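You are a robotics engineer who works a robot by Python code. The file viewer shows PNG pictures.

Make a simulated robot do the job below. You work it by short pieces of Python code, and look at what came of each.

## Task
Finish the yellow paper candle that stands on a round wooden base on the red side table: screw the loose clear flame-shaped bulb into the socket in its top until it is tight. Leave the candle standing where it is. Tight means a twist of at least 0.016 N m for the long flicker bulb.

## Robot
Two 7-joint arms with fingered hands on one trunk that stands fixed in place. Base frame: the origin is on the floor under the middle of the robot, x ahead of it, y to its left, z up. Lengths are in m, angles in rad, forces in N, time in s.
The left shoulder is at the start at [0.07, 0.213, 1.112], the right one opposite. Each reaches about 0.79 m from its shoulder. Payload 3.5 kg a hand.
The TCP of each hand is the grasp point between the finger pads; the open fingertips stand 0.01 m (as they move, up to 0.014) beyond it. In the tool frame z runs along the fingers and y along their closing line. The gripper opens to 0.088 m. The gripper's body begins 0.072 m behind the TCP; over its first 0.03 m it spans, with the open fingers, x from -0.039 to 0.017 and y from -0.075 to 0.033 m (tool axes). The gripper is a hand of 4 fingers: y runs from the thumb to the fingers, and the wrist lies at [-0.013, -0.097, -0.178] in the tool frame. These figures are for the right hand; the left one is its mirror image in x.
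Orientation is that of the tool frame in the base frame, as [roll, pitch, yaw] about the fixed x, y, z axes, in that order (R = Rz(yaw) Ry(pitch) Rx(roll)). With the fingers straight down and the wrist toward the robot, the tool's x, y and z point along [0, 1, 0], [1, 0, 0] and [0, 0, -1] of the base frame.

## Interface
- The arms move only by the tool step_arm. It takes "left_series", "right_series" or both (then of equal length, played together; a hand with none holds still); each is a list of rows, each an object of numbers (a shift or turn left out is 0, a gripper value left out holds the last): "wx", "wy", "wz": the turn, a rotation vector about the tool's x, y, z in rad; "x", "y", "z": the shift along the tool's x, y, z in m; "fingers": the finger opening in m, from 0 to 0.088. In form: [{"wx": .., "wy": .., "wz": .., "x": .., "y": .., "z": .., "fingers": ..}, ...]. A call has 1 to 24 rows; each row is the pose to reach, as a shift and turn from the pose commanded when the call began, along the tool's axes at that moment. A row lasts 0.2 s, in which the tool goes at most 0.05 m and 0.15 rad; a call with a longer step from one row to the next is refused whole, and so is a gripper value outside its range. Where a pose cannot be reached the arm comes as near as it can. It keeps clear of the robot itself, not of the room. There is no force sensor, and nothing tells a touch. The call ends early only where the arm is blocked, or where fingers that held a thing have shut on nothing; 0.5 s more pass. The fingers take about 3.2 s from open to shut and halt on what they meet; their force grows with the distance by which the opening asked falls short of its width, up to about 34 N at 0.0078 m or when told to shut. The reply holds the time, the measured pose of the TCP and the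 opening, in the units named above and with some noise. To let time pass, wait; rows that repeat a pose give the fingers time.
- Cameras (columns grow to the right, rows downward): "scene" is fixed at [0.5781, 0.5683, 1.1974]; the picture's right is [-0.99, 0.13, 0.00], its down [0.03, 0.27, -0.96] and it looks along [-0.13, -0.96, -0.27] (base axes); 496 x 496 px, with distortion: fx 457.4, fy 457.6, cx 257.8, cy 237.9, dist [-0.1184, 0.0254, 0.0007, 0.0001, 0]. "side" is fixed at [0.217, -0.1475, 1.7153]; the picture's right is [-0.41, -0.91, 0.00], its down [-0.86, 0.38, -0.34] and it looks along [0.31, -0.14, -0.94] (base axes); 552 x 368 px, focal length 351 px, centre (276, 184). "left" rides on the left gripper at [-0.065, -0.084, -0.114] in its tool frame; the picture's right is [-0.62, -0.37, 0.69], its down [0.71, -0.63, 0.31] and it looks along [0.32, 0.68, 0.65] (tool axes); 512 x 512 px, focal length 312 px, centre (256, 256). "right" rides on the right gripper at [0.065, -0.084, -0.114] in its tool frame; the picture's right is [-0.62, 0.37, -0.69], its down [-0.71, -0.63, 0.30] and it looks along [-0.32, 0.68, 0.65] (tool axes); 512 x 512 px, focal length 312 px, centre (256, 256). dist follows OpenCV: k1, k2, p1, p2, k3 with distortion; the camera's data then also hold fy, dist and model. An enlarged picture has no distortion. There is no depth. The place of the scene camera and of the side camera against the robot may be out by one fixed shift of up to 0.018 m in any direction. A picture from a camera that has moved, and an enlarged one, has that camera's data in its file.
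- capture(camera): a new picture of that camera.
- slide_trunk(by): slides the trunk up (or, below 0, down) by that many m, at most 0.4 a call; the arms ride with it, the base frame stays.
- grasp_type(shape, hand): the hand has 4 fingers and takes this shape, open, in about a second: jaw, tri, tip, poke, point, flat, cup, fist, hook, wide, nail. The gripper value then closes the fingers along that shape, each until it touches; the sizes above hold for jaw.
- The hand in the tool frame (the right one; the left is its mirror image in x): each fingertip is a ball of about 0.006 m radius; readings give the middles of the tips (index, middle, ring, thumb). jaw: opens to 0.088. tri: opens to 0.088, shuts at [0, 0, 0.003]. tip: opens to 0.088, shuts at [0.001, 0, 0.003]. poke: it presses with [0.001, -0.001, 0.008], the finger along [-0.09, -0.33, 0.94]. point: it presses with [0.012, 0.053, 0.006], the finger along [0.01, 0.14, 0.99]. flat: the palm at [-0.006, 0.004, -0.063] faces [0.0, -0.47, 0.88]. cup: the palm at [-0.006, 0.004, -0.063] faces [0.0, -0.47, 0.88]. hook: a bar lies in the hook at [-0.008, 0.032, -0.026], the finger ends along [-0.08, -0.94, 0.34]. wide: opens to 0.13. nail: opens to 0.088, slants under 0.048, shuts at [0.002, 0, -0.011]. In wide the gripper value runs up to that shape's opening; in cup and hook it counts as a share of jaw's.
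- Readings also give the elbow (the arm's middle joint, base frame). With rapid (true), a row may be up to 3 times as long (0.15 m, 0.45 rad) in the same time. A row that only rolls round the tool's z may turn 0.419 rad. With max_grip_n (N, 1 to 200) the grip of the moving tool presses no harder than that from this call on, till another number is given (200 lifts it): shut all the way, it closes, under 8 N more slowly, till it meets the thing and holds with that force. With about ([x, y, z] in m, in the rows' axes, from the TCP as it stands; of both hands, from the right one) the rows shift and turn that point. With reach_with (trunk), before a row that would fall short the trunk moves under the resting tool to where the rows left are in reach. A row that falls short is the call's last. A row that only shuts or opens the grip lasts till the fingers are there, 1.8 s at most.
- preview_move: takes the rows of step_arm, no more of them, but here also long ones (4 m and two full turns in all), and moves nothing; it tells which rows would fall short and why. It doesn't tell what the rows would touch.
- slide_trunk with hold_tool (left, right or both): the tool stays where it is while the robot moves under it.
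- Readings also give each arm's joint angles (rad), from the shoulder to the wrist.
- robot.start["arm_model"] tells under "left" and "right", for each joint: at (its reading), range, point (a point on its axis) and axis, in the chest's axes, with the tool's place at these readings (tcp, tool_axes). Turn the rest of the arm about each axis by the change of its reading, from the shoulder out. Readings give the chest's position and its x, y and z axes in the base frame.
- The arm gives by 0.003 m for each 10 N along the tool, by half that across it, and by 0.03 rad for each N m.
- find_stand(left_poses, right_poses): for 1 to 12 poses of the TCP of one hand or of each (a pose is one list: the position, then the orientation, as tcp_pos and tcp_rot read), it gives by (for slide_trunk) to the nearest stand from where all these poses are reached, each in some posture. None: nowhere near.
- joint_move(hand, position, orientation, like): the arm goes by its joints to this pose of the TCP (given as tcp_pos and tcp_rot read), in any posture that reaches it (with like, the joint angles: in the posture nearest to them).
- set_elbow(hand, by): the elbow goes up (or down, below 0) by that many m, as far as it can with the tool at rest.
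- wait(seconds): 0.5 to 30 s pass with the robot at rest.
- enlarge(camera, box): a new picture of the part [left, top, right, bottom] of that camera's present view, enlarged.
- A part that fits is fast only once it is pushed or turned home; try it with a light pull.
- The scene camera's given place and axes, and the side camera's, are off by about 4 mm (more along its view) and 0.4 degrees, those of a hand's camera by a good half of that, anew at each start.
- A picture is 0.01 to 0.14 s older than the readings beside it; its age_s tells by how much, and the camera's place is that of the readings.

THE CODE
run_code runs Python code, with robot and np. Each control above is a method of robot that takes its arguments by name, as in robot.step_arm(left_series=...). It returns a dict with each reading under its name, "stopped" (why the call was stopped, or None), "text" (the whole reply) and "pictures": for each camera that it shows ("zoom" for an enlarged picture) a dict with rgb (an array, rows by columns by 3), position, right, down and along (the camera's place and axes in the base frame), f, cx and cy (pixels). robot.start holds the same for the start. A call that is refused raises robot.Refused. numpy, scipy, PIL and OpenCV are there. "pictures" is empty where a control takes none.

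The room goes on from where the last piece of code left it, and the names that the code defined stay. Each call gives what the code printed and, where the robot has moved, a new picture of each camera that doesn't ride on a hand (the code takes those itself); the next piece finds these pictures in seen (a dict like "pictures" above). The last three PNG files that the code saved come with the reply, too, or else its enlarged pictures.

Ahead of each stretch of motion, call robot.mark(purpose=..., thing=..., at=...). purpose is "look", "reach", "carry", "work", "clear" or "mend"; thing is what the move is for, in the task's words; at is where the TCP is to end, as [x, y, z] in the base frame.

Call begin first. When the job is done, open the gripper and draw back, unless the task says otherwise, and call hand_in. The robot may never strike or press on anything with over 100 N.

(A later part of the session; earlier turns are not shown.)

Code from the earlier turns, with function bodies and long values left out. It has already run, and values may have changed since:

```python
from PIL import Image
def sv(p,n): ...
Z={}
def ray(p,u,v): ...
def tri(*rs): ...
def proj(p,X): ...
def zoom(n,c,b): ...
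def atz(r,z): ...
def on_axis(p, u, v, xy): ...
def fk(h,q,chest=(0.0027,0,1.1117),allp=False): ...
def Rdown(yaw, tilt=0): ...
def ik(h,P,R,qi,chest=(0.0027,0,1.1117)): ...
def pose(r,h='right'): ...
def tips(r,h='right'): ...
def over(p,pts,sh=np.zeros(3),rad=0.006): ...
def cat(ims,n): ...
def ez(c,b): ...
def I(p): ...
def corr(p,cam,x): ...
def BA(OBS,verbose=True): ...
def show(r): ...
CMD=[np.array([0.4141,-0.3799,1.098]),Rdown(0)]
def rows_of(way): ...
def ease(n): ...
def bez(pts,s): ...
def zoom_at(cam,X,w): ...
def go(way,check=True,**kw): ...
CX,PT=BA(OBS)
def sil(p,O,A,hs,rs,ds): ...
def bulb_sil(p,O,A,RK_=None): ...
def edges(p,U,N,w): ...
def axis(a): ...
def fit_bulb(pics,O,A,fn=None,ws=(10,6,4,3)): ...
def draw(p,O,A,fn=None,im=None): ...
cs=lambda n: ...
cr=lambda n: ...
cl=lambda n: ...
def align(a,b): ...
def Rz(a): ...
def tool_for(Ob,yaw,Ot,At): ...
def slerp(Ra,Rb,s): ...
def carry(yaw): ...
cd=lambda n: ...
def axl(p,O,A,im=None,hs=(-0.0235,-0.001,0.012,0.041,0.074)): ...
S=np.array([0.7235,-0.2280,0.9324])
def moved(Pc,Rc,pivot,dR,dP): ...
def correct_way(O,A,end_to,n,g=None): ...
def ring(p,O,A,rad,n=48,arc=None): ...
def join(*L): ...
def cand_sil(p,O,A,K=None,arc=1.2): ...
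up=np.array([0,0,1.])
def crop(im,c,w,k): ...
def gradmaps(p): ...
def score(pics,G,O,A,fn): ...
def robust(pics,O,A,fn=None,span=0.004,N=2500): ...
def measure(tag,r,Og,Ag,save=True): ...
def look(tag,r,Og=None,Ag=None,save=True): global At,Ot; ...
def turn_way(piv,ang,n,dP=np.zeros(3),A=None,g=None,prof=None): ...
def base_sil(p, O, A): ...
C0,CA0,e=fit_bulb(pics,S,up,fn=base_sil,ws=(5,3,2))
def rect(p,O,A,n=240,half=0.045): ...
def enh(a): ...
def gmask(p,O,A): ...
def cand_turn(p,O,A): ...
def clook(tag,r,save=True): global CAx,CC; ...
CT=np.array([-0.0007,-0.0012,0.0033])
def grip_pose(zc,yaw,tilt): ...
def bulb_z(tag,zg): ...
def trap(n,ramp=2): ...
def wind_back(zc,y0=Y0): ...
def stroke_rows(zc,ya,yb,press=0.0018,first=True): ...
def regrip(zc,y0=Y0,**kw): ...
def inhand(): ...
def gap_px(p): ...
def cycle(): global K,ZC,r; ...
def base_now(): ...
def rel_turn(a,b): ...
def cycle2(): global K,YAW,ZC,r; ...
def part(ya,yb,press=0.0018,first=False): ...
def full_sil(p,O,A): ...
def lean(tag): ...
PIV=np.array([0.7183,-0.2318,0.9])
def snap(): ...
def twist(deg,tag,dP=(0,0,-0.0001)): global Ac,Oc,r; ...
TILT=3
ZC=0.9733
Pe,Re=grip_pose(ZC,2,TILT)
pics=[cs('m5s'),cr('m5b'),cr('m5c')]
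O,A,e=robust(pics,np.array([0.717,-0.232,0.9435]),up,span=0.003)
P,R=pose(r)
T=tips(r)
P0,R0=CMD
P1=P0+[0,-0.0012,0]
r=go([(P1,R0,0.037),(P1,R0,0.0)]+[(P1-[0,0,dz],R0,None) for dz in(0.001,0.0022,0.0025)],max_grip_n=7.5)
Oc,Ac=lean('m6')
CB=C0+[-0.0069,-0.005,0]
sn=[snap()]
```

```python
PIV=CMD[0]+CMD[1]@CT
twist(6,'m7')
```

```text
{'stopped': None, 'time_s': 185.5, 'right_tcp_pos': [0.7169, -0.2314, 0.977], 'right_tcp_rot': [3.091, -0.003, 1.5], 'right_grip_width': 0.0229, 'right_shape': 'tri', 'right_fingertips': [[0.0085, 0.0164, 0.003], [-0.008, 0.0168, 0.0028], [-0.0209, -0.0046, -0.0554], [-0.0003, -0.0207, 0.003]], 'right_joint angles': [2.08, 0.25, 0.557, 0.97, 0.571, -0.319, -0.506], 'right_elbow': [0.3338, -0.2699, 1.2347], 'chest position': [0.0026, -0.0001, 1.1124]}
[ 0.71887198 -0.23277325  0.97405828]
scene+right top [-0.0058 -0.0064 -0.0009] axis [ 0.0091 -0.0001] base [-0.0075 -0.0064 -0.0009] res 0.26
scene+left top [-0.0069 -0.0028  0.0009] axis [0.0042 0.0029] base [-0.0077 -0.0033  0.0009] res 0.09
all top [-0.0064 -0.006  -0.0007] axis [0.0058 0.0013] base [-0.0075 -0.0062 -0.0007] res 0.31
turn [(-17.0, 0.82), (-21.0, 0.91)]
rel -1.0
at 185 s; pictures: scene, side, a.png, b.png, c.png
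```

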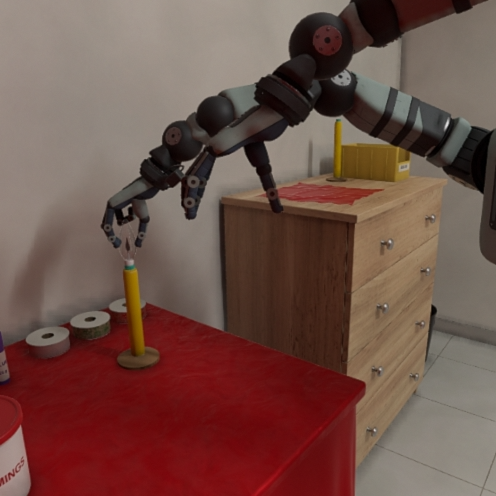

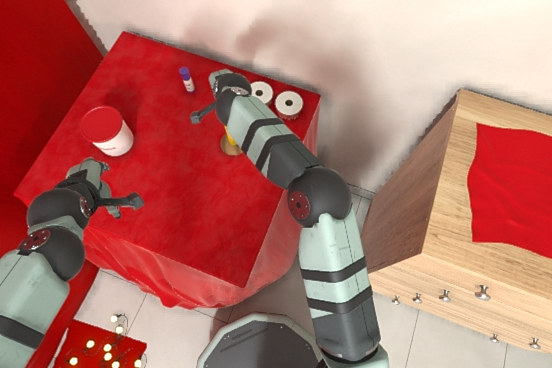

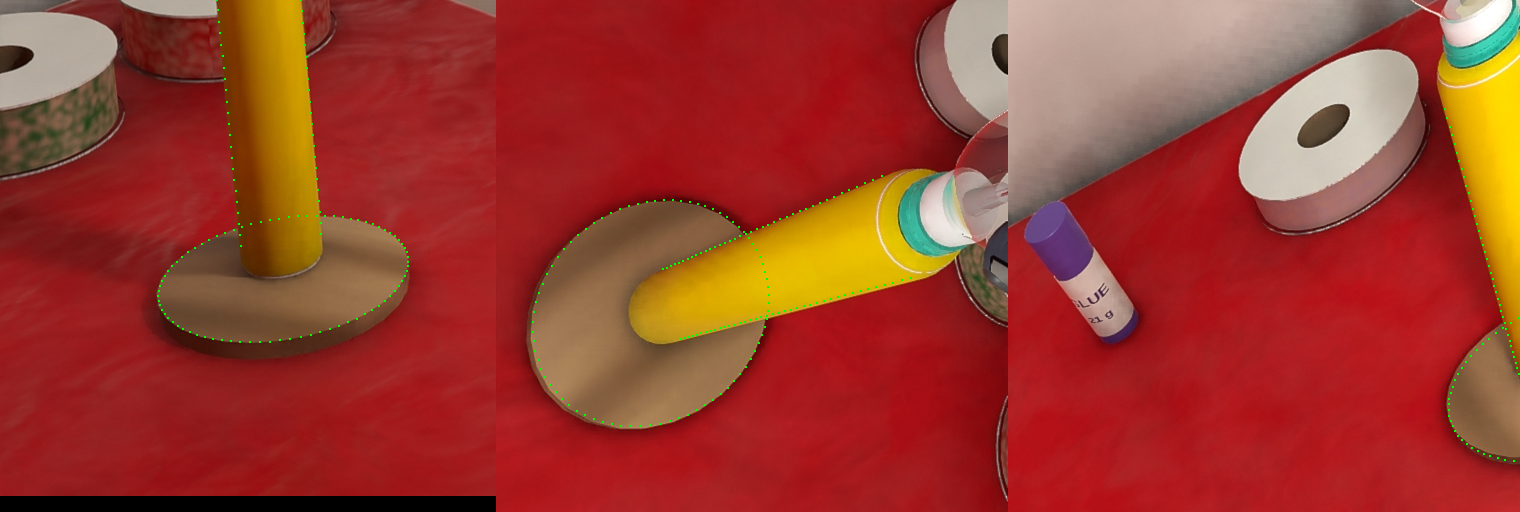

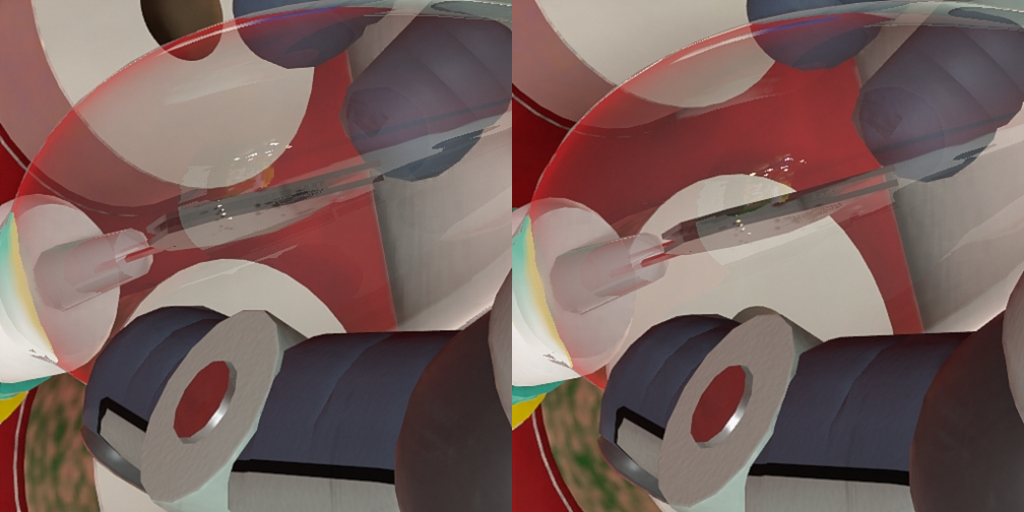

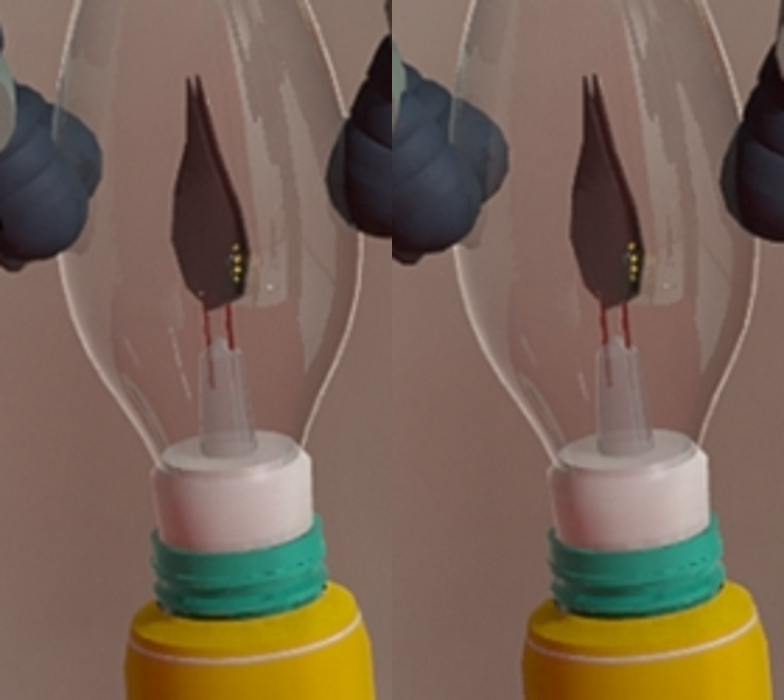

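```python
P0,R0=CMD;Pe=np.array([0.62,-0.27,1.09])
robot.mark(purpose='clear',thing='flame-shaped bulb',at=Pe.tolist())
w=[(P0,R0,0.044)]+[(bez([P0,P0+[0,0,0.07],P0+[0,0,0.115],Pe],s),slerp(R0,Rdown(0),s),0.044+0.03*min(1,3*s)) for s in ease(11)]
print(np.array([x[0] for x in w]).round(3))
r=go(w);show(r)
Oc,Ac=lean('f')
Z['fd']=ez('side',[195,98,265,168]);Z['fs']=ez('scene',[60,215,220,375])
print(cand_turn(cd('fd'),Oc,Ac))
cat([I(Z['fs']),I(ez('scene',[84,208,166,290])),I(ez('left',[430,0,512,82]))],'b.png');cat([I(Z['dc']),I(Z['fd'])],'c.png')
```

```text
[[ 0.719 -0.233  0.974]
 [ 0.719 -0.233  0.978]
 [ 0.719 -0.233  0.99 ]
 [ 0.718 -0.233  1.008]
 [ 0.716 -0.234  1.029]
 [ 0.711 -0.236  1.049]
 [ 0.7   -0.24   1.066]
 [ 0.684 -0.246  1.078]
 [ 0.663 -0.254  1.086]
 [ 0.642 -0.262  1.089]
 [ 0.626 -0.268  1.09 ]
 [ 0.62  -0.27   1.09 ]]
{'stopped': None, 'time_s': 189.8, 'right_tcp_pos': [0.6202, -0.2701, 1.0898], 'right_tcp_rot': [-3.137, 0.004, 1.571], 'right_grip_width': 0.0743, 'right_shape': 'tri', 'right_fingertips': [[0.0072, 0.0432, 0.0023], [-0.0067, 0.0428, 0.003], [-0.0204, -0.0057, -0.0468], [-0.0001, -0.0434, 0.003]], 'right_joint angles': [2.525, 0.456, 0.545, 1.367, 0.737, -0.429, -0.618], 'right_elbow': [0.2475, -0.3294, 1.3201], 'chest position': [0.0031, -0.0005, 1.1122]}
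scene+right top [-0.006  -0.0052 -0.0008] axis [0.0033 0.0013] base [-0.0066 -0.0054 -0.0008] res 0.10
scene+left top [-0.0061 -0.0048 -0.0008] axis [0.0023 0.0046] base [-0.0065 -0.0057 -0.0008] res 0.09
all top [-0.0061 -0.005  -0.0008] axis [0.0031 0.0024] base [-0.0066 -0.0054 -0.0008] res 0.13
turn [(-18.0, 0.82), (-23.5, 0.88)]
(-25.5, 0.84)
at 190 s; pictures: scene, side, a.png, b.png, c.png
```

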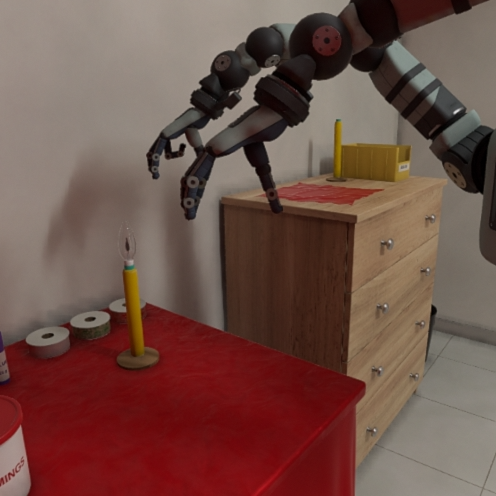

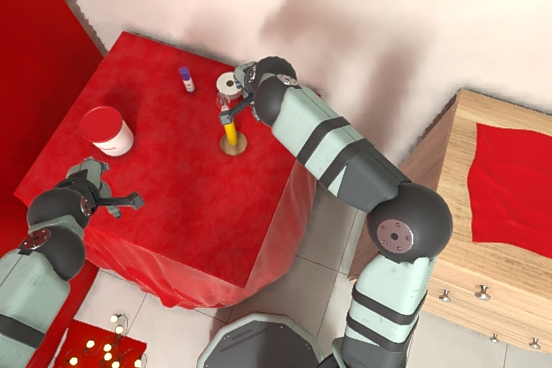

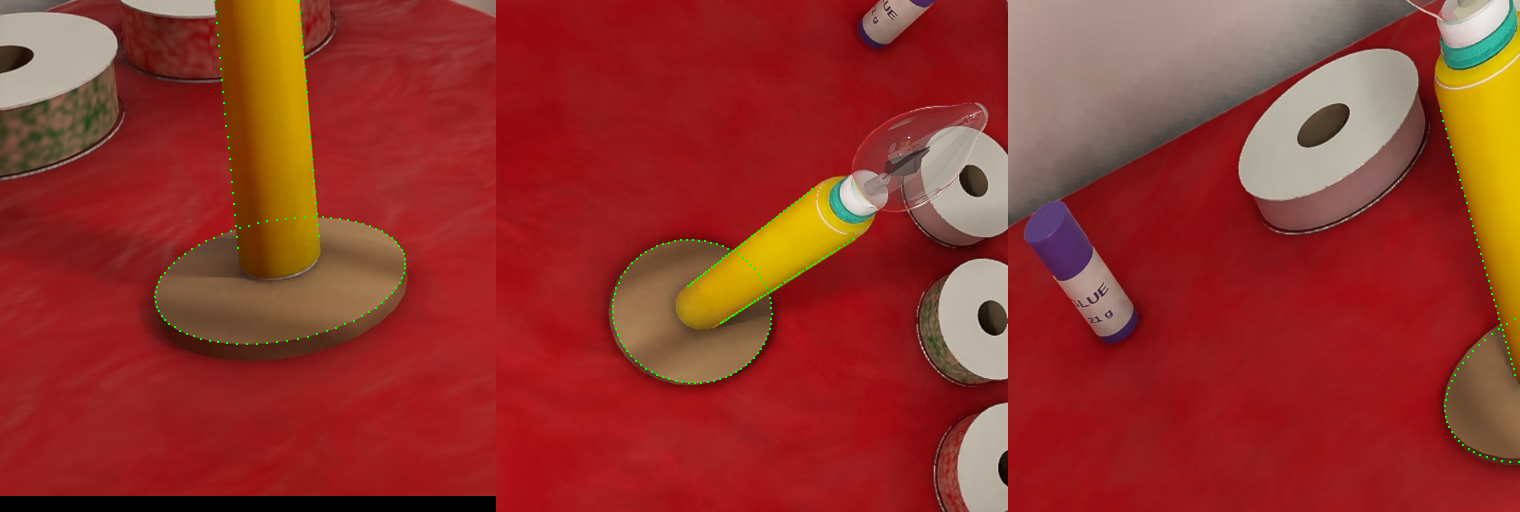

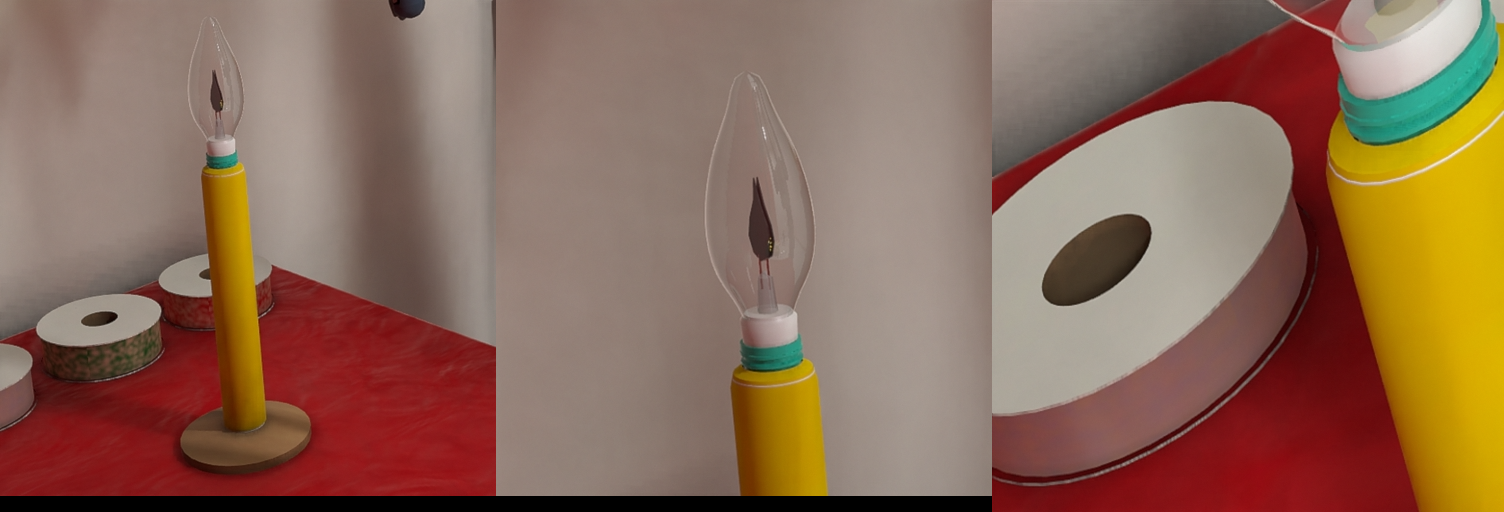

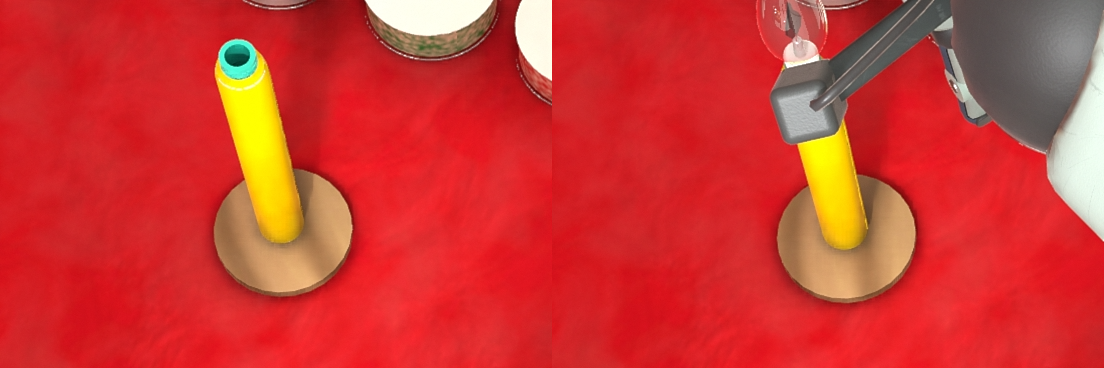

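```python
print('bias',[cand_turn(p,C0,CA0) for p in(cs('sc'),cr('r_c'),cd('dc'))])
for a,b in((cs('sc'),cs('fB')),(cd('dc'),cd('fd')),(cr('r_c'),cr('fR'))):
    print(rel_turn(gmask(a,C0,CA0),gmask(b,Oc,Ac)))
cat([enh(rect(cd('dc'),C0,CA0)),enh(rect(cd('dc'),C0,CA0)).rotate(-23),enh(rect(cd('fd'),Oc,Ac)),enh(rect(cs('sc'),C0,CA0)).rotate(-23),enh(rect(cs('fB'),Oc,Ac))],'a.png')
```

```text
bias [(3.0, 0.82), (-1.0, 0.89), (-2.0, 0.91)]
-21.0
-23.0
-22.0
at 190 s; pictures: a.png
```

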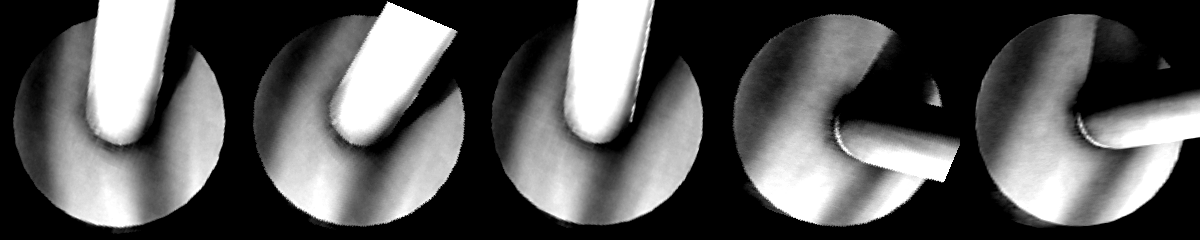

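Request:
hand_in()

```text
Handed in.
```

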